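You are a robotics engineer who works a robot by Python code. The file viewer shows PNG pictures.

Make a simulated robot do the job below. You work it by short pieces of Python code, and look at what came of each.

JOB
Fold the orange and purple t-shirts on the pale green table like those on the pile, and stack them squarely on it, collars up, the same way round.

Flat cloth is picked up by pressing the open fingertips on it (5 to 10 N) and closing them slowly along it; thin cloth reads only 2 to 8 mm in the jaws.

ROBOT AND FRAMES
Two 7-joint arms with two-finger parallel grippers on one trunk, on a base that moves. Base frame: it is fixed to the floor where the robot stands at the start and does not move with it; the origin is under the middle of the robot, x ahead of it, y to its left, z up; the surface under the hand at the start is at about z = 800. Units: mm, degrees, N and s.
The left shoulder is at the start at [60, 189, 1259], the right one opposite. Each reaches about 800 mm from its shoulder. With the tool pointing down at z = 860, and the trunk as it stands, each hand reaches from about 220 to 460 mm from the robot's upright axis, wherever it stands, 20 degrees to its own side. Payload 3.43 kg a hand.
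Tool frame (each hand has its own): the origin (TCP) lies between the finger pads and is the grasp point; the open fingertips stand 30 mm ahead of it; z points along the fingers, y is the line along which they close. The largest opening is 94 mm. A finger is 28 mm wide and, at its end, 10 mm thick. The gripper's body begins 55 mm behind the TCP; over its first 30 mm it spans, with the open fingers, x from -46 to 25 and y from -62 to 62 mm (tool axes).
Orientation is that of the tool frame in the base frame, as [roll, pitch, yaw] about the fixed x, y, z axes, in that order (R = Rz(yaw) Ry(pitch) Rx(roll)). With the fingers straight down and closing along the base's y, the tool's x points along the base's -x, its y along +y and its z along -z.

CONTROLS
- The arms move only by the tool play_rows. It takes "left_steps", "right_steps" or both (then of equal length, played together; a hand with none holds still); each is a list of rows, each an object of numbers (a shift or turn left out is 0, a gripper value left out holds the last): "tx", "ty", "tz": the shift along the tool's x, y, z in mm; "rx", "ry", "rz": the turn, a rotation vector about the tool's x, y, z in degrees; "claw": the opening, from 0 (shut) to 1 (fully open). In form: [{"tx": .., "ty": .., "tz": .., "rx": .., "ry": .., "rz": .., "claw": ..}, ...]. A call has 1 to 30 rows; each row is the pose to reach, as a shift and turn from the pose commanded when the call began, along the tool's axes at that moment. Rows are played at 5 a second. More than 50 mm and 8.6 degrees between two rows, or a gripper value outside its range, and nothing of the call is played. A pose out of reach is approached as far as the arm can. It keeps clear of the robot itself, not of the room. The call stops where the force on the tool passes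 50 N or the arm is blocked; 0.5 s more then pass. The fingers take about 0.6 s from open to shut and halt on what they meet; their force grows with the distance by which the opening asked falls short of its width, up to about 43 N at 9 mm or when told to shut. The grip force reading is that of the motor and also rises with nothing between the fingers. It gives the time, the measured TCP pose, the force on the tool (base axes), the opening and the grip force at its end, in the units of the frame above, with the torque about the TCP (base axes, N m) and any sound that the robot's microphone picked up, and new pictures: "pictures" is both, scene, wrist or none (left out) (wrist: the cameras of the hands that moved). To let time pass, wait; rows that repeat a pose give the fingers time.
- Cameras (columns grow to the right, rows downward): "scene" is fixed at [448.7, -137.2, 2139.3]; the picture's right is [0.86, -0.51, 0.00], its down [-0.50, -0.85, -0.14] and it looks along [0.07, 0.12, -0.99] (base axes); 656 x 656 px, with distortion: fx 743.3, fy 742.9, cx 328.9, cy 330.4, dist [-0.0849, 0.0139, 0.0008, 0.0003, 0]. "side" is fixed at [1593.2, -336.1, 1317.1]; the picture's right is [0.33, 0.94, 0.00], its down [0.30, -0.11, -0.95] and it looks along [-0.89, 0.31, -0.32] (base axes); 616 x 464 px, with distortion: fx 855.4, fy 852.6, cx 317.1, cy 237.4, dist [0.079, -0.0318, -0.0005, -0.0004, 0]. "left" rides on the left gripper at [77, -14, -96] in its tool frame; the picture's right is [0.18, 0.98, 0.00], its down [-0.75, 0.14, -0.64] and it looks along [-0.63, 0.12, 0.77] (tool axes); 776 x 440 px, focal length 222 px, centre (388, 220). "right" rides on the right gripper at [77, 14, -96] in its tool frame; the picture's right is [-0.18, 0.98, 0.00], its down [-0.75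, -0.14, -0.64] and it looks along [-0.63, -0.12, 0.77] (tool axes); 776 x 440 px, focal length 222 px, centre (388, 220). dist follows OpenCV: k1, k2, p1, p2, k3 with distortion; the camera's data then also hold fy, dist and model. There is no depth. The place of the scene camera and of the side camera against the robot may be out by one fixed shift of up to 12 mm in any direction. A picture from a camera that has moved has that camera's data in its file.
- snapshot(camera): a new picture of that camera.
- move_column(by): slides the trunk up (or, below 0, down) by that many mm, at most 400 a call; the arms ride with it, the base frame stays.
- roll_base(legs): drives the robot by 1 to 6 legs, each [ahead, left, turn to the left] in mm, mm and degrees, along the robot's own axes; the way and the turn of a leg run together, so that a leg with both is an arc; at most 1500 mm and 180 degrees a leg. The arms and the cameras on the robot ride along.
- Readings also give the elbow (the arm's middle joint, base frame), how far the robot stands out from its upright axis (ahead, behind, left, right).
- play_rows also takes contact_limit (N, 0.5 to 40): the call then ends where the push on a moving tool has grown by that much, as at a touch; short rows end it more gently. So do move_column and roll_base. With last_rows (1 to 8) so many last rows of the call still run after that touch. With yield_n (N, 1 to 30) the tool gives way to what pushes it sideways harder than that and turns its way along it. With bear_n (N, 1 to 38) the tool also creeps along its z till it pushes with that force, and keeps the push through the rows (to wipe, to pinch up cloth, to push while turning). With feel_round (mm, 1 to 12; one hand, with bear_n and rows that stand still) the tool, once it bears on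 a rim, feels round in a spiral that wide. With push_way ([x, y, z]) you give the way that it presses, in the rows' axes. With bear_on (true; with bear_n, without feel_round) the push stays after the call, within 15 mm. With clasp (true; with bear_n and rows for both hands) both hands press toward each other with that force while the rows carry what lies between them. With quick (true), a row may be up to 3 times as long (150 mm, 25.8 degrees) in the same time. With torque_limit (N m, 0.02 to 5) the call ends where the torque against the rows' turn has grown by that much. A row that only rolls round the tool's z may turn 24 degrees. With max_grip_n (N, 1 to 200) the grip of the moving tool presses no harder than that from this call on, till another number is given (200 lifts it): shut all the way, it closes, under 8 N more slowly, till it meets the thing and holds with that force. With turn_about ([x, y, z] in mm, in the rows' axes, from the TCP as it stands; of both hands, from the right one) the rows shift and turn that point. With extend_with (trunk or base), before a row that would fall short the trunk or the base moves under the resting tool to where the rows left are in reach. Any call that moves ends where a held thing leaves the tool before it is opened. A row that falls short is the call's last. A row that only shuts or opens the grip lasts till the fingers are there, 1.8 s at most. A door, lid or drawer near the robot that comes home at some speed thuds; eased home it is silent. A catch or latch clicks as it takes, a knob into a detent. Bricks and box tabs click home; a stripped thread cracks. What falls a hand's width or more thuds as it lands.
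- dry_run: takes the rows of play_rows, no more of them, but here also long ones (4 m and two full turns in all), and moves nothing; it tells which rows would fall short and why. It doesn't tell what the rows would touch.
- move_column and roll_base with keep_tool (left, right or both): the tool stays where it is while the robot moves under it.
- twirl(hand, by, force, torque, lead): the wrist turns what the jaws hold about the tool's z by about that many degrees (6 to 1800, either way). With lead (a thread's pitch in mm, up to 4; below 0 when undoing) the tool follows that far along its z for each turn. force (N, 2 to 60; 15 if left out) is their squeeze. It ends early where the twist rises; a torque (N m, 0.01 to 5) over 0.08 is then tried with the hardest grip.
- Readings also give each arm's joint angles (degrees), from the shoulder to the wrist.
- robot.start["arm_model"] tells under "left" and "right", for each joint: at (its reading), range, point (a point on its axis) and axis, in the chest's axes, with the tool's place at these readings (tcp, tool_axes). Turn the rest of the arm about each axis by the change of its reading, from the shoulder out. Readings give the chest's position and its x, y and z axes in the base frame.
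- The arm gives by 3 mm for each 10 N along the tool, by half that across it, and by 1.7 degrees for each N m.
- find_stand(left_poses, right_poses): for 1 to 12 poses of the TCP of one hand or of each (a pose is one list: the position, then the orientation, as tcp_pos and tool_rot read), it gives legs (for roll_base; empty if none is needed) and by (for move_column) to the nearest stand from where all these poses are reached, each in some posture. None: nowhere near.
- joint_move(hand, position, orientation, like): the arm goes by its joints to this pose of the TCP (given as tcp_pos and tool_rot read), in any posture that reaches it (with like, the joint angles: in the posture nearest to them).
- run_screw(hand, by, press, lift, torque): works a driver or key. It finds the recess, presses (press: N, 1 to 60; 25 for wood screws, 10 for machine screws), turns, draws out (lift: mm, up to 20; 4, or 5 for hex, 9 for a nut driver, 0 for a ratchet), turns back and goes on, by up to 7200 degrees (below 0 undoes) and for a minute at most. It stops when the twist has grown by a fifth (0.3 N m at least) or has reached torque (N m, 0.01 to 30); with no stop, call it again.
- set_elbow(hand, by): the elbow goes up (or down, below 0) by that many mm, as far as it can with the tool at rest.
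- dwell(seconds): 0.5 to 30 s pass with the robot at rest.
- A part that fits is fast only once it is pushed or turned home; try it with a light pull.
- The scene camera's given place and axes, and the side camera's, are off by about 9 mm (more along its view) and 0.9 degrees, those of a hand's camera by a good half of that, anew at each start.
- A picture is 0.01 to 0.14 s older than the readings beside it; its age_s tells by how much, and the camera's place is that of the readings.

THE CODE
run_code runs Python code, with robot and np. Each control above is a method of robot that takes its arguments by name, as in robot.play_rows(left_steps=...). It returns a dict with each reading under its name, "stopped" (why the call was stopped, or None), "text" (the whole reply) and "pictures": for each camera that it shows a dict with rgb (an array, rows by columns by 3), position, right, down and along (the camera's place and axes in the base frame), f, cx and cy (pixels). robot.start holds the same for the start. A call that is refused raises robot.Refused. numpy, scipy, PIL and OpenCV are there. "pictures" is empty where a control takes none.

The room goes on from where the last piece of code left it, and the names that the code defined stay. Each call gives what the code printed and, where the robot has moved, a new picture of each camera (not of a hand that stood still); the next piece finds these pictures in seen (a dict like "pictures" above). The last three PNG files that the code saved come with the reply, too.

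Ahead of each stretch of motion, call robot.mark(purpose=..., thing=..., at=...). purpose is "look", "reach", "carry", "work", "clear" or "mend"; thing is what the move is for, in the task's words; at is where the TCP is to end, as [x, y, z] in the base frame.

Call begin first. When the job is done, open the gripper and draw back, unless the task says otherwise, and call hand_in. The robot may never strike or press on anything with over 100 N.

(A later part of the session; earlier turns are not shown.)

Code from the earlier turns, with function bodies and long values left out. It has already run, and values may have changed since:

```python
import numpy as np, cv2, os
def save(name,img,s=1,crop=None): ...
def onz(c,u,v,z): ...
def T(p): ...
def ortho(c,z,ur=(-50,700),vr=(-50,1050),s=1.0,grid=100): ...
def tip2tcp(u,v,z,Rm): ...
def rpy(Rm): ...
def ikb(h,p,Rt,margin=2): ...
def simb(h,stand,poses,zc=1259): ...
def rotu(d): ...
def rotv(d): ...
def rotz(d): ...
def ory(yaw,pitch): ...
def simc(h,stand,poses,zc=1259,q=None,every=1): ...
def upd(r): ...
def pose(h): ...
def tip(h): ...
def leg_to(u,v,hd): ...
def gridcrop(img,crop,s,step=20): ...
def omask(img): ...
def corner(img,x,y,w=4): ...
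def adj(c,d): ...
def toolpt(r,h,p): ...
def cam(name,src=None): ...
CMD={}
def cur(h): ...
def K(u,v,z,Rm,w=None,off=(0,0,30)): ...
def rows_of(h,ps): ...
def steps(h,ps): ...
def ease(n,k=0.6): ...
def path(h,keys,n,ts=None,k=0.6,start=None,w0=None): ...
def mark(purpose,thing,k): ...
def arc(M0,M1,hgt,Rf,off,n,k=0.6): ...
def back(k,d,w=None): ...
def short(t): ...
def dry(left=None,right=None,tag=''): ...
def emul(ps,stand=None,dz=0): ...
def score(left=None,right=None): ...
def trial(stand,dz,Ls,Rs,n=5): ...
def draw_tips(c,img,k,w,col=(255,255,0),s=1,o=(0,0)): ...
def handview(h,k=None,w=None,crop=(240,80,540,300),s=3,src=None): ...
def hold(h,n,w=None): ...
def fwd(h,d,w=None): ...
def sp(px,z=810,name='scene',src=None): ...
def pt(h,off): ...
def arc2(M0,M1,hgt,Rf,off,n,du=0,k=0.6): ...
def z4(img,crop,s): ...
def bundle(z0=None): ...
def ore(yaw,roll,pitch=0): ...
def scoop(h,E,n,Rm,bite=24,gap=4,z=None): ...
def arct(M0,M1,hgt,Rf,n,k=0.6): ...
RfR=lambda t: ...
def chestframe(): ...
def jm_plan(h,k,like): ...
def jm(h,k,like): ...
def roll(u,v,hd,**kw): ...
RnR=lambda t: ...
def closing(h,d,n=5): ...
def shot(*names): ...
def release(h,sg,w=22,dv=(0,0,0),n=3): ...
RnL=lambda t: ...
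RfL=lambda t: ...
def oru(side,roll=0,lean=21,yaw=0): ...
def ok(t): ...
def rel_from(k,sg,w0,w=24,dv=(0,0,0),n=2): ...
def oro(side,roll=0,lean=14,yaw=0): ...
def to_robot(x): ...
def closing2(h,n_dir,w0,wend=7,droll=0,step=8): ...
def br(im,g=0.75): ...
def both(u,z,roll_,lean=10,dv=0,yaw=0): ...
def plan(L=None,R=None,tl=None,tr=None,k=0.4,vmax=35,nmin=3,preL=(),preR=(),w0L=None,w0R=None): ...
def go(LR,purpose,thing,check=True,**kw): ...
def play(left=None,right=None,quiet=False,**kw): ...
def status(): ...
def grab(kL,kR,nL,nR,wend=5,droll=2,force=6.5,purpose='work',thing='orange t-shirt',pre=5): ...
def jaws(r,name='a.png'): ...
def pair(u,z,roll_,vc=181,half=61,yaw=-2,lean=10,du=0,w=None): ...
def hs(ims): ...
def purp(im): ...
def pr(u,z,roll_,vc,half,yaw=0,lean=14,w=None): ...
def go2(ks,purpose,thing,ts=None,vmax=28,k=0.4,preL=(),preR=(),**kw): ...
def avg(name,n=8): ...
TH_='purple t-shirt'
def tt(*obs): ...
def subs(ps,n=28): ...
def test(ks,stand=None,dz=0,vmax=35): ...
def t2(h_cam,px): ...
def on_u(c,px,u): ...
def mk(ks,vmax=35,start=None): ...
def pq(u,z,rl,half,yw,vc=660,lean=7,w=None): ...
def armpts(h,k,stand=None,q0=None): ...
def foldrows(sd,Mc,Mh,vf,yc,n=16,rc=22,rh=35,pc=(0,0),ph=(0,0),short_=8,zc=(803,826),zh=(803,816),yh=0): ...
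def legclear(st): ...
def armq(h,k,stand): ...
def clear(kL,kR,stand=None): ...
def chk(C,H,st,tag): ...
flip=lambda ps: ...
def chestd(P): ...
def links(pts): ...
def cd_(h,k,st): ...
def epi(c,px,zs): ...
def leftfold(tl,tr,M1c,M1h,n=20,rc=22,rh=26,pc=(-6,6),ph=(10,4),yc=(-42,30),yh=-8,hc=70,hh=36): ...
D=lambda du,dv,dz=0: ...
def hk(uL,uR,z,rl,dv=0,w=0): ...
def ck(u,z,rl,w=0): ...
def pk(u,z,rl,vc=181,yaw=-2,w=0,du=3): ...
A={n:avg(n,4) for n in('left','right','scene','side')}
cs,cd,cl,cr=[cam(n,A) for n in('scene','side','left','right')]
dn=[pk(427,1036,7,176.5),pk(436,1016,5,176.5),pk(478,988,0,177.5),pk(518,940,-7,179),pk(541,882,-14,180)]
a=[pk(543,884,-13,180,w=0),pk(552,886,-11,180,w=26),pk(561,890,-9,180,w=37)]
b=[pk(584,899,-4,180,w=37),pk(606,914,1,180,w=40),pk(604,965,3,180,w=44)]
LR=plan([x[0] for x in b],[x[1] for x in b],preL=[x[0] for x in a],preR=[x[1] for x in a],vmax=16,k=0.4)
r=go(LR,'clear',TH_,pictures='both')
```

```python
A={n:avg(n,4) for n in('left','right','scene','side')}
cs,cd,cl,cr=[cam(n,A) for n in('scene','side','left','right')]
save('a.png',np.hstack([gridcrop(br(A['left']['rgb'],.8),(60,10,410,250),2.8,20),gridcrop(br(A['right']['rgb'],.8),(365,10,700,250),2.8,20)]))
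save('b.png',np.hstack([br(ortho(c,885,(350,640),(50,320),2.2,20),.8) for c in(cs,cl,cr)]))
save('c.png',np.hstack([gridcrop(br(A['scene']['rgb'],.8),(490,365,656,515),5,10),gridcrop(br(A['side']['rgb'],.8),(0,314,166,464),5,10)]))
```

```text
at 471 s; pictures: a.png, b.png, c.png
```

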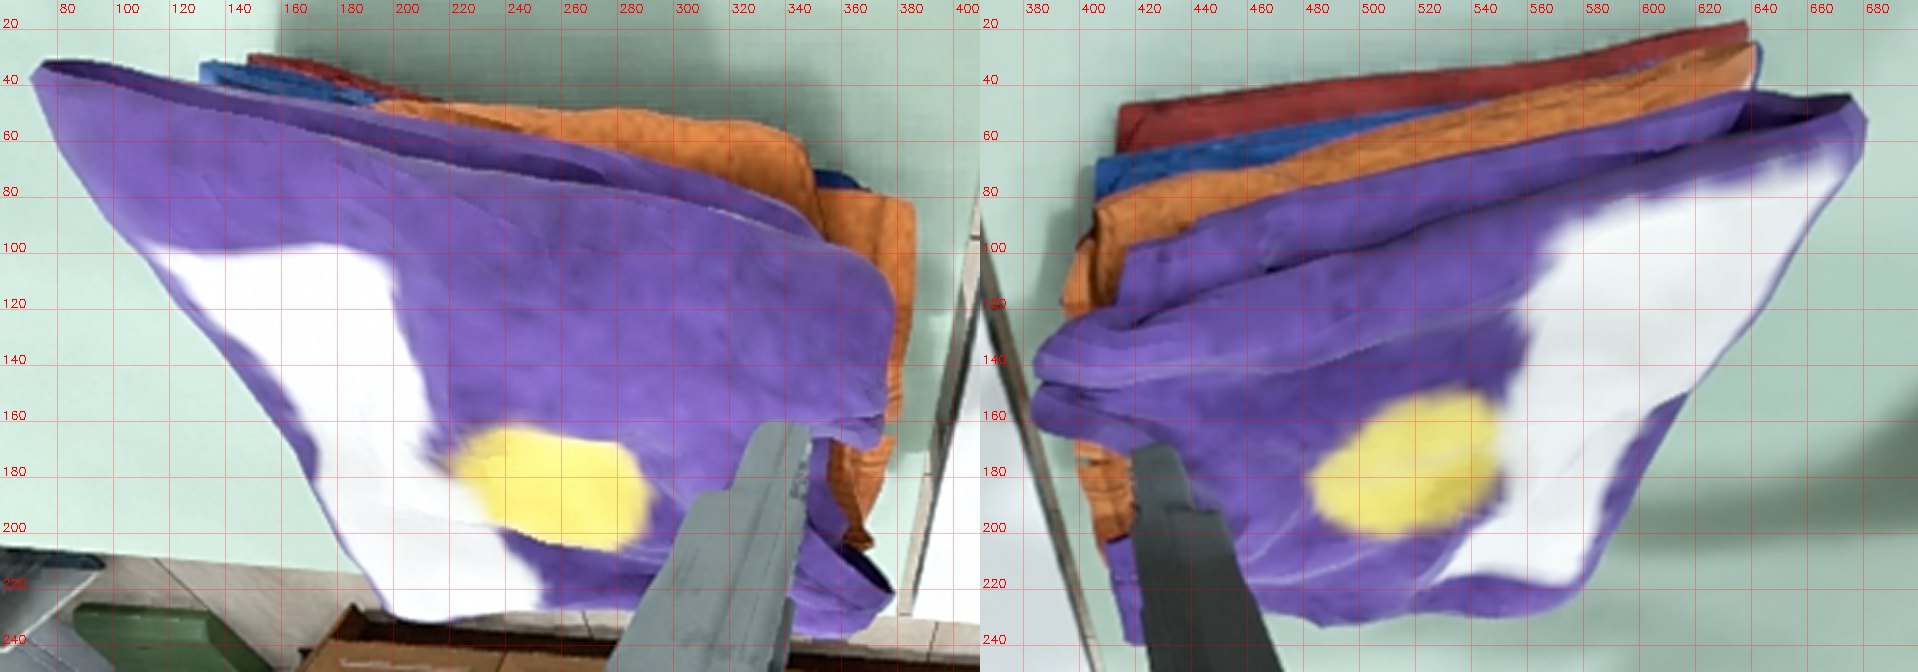

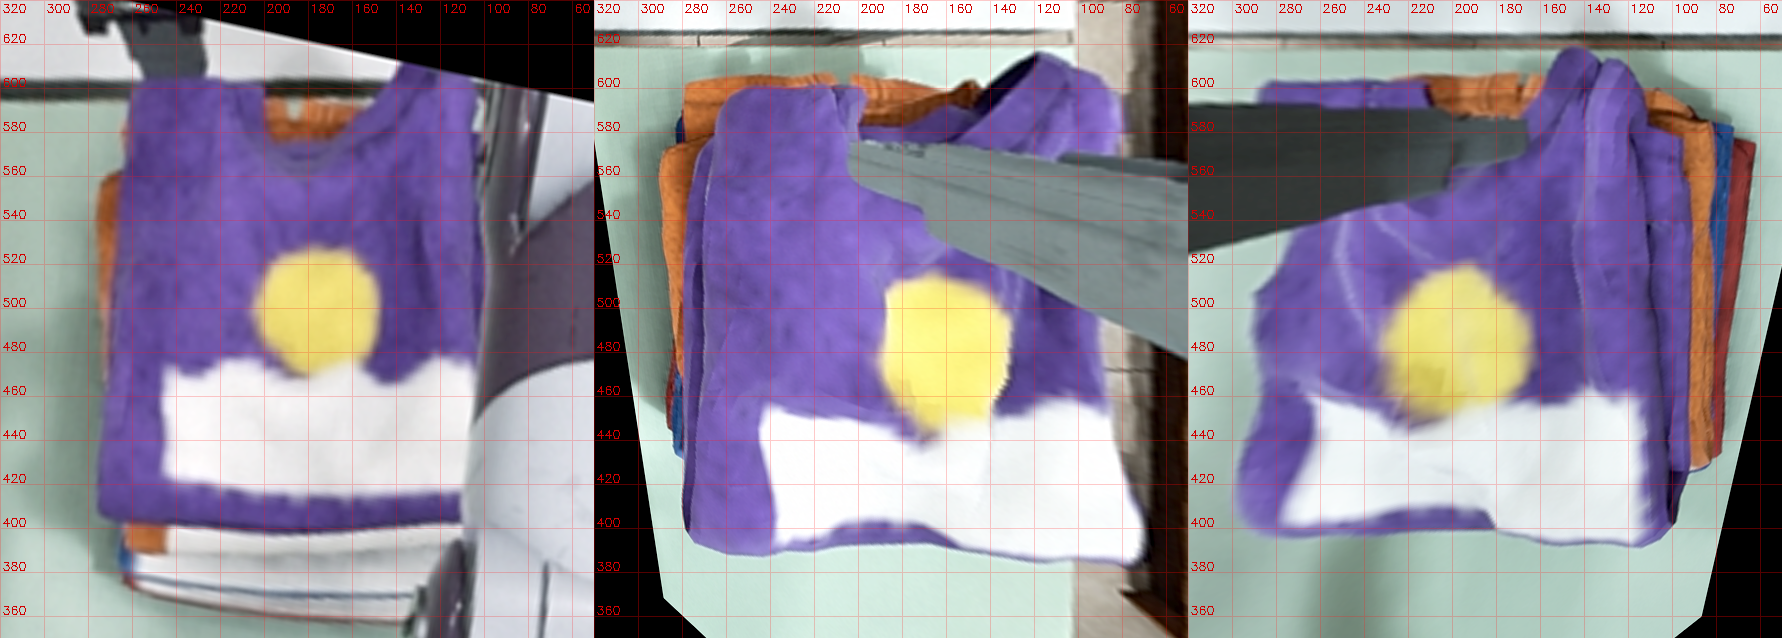

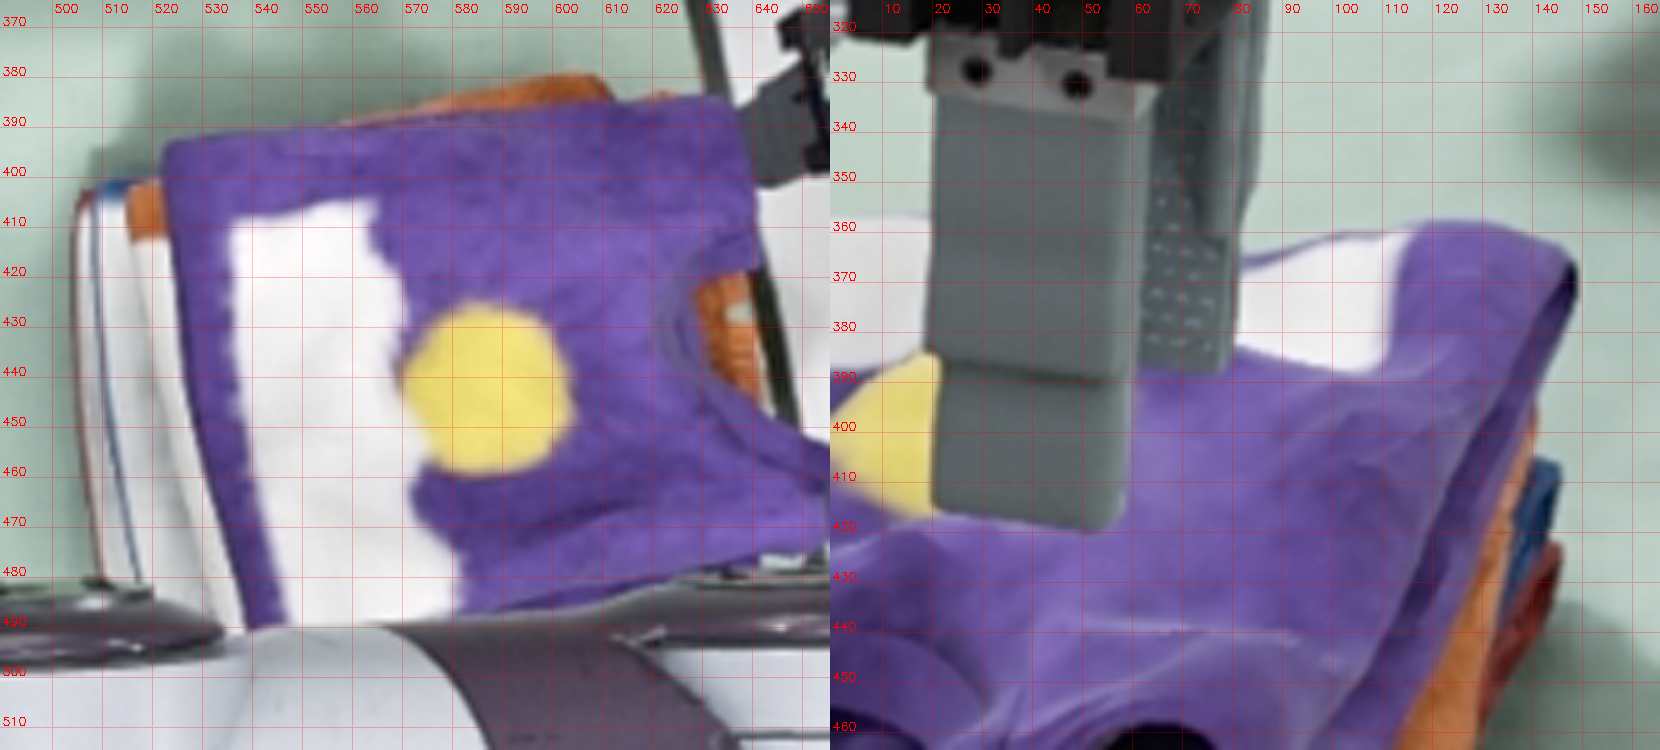

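```python
mark('clear',TH_,K(215,152,967,cur('right')[1]))
r=upd(robot.roll_base(legs=[[-390,0,0]])); CMD.clear(); status()
```

```text
t 473.9 base [-315.  371.] -5.0 chest 1260
  l [222.7 272.8 964.2] w 43.5 gf 0.0 F [0.0, -0.1, -0.2] q [-24, 52, 27, 52, 9, 42, -70]
  r [224.1 152.6 967.7] w 43.0 gf 0.0 F [-0.5, -0.4, 0.3] q [2, 44, 33, 60, 12, 41, -104]
at 474 s; pictures: scene, right, left, side
```

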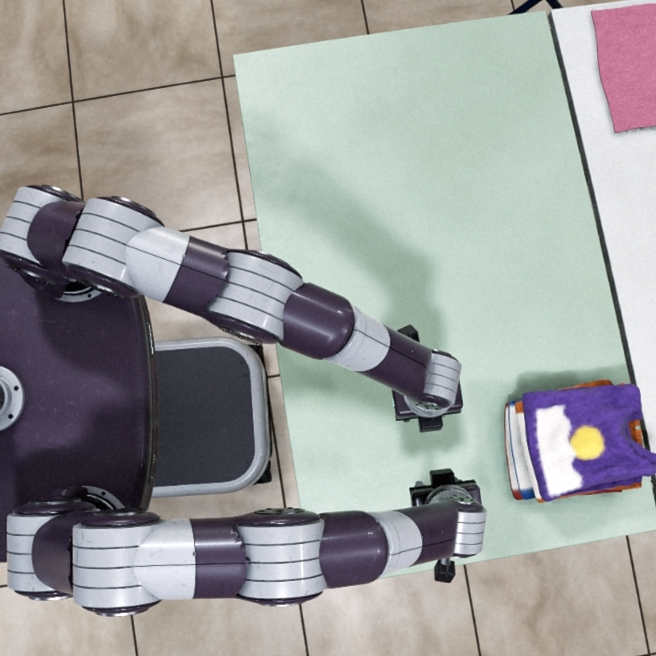

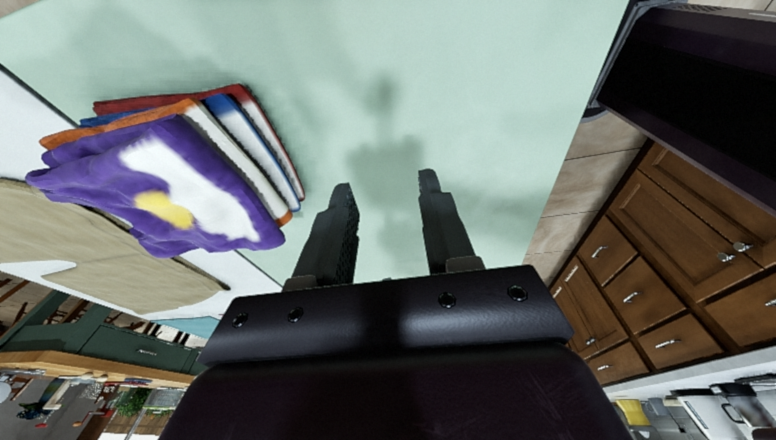

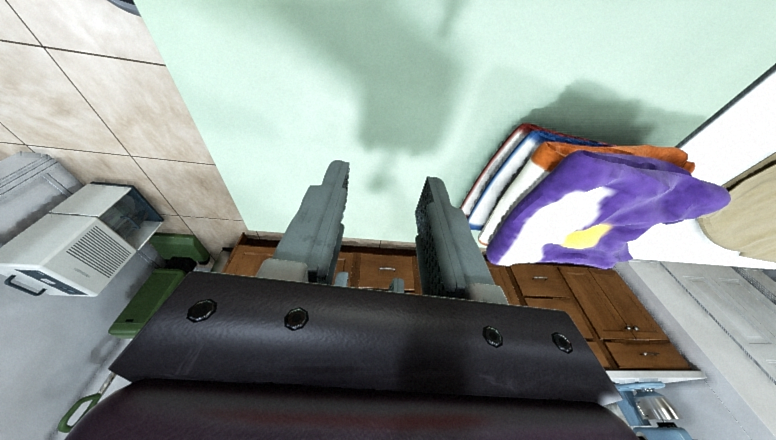

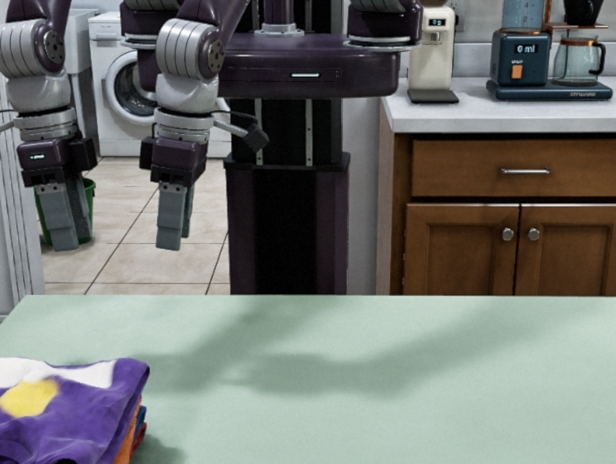

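```python
B={n:avg(n,4) for n in('left','right','scene','side')}
cs,cd,cl,cr=[cam(n,B) for n in('scene','side','left','right')]
cl0,cr0=cam('left',A),cam('right',A)
save('a.png',np.hstack([gridcrop(br(B['left']['rgb'],.8),(450,110,745,285),3.2,20),gridcrop(br(B['right']['rgb'],.8),(20,75,315,265),3.2,20)[:560]]))
print('purple near-left',tt((cl,570,156),(cd,147,368),(cs,523,394)))
print('purple near-right',tt((cr,177,118),(cs,543,500)),tt((cr,177,118),(cr0,680,50)))
print('orange near-left',tt((cl,541,146),(cs,516,403)))
print('orange near-right',tt((cr,190,101),(cr0,640,28)))
print('blue near-left',tt((cl,532,132),(cl0,132,33)),'near-right',tt((cr,226,95),(cs,524,499)))
print('red near-left',tt((cl,523,126),(cl0,149,29)),'near-right',tt((cr,241,85),(cr0,637,17)))
print('purple far-right tip',tt((cr,28,180),(cr0,385,150)),'far-left',tt((cl,730,197),(cl0,378,118)))
s0=robot.start['pictures']
save('b.png',np.hstack([s0['scene']['rgb'],B['scene']['rgb']]))
save('c.png',np.hstack([br(ortho(cam('scene',s0),838,(340,650),(40,330),2.5,20),.8),br(ortho(cs,888,(340,650),(40,330),2.5,20),.8)]))
```

```text
purple near-left (array([406., 274., 892.]), [1.1, 0.5, 1.0])
purple near-right (array([404.,  96., 892.]), [0.4, 0.4]) (array([405.,  98., 892.]), [2.1, 2.1])
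orange near-left (array([400., 263., 857.]), [2.2, 2.2])
orange near-right (array([411.,  92., 860.]), [0.2, 0.2])
blue near-left (array([396., 271., 838.]), [0.1, 0.1]) near-right (array([384.,  97., 845.]), [0.7, 0.7])
red near-left (array([396., 269., 818.]), [1.0, 1.0]) near-right (array([383.,  97., 814.]), [0.8, 0.8])
purple far-right tip (array([609., 116., 910.]), [4.9, 4.9]) far-left (array([598., 263., 911.]), [0.4, 0.4])
at 474 s; pictures: a.png, b.png, c.png
```

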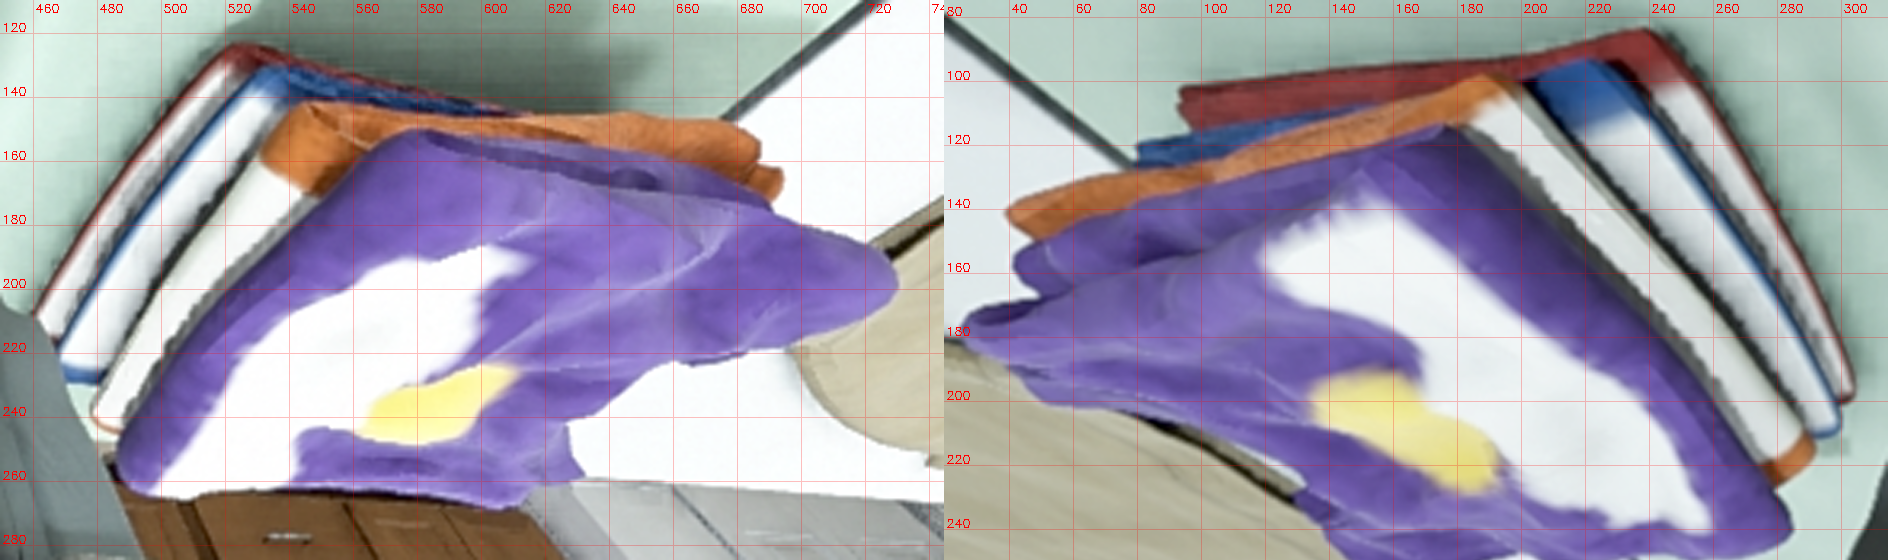

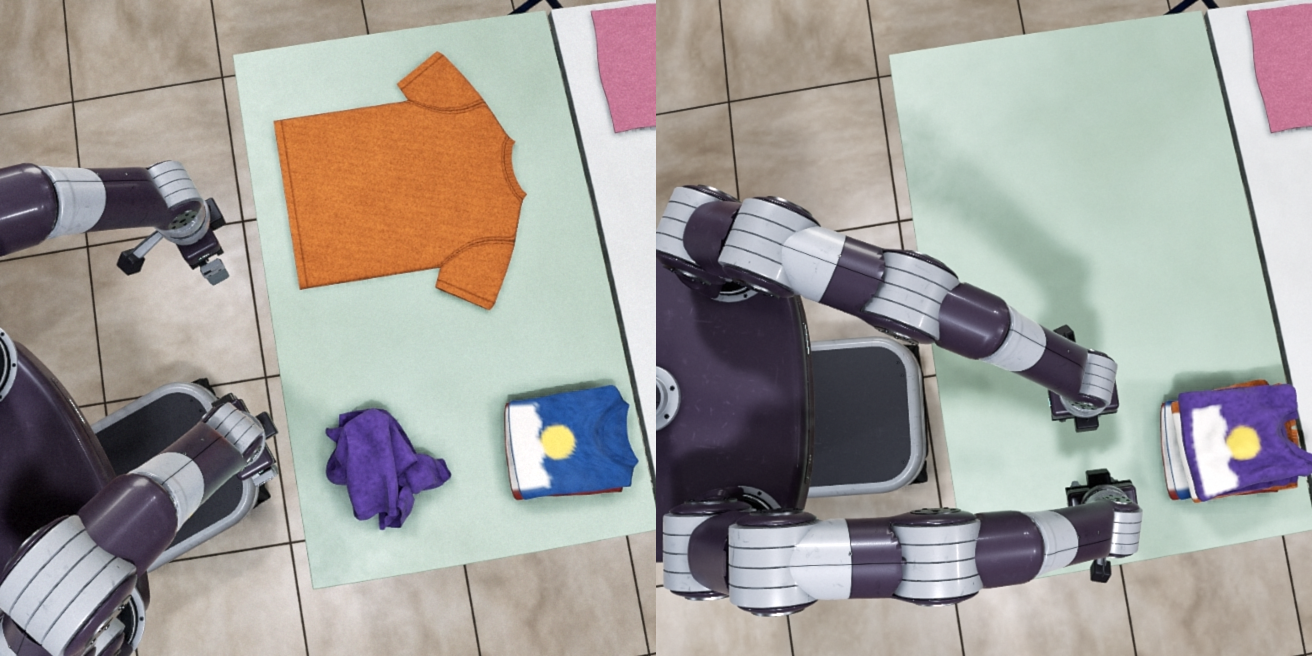

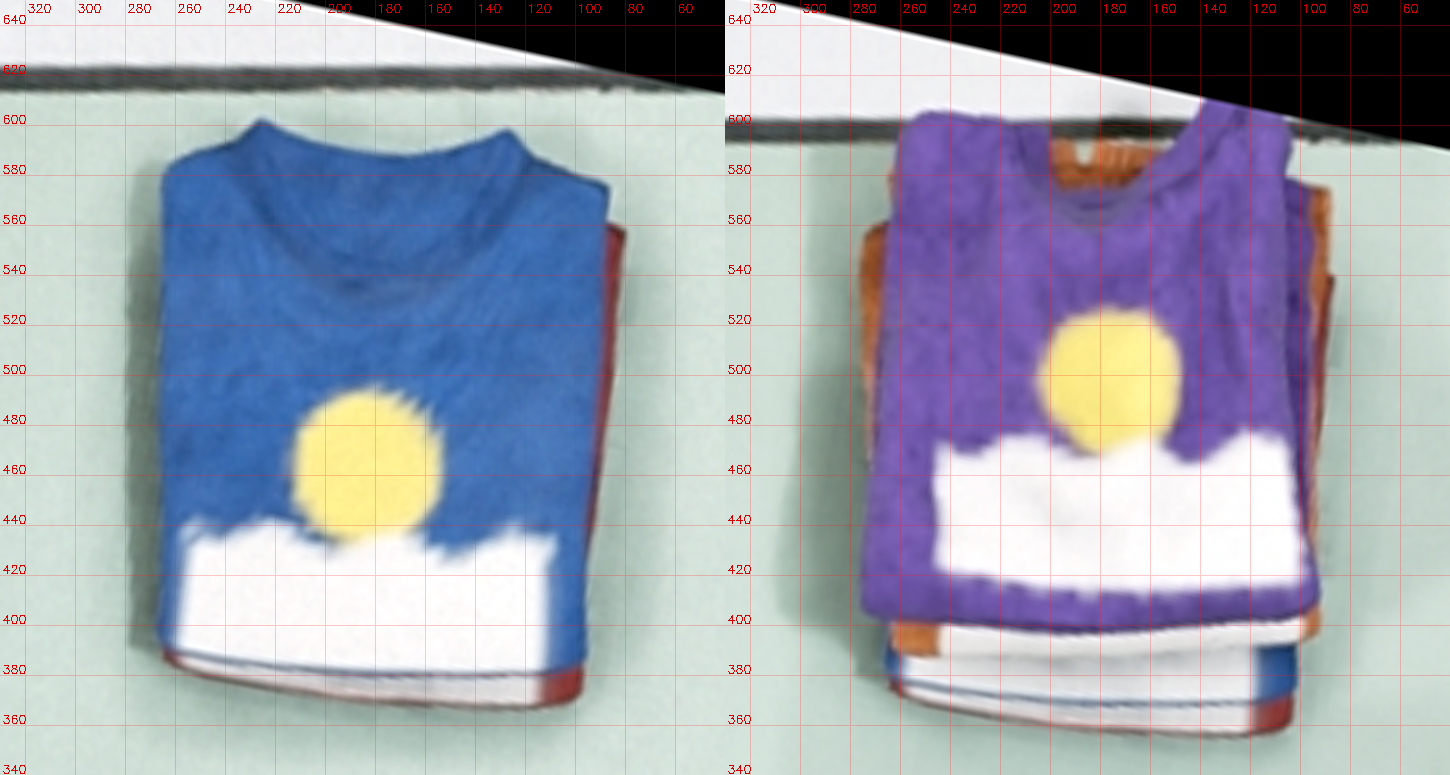

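Request:
hand_in()

```text
Handed in.
```

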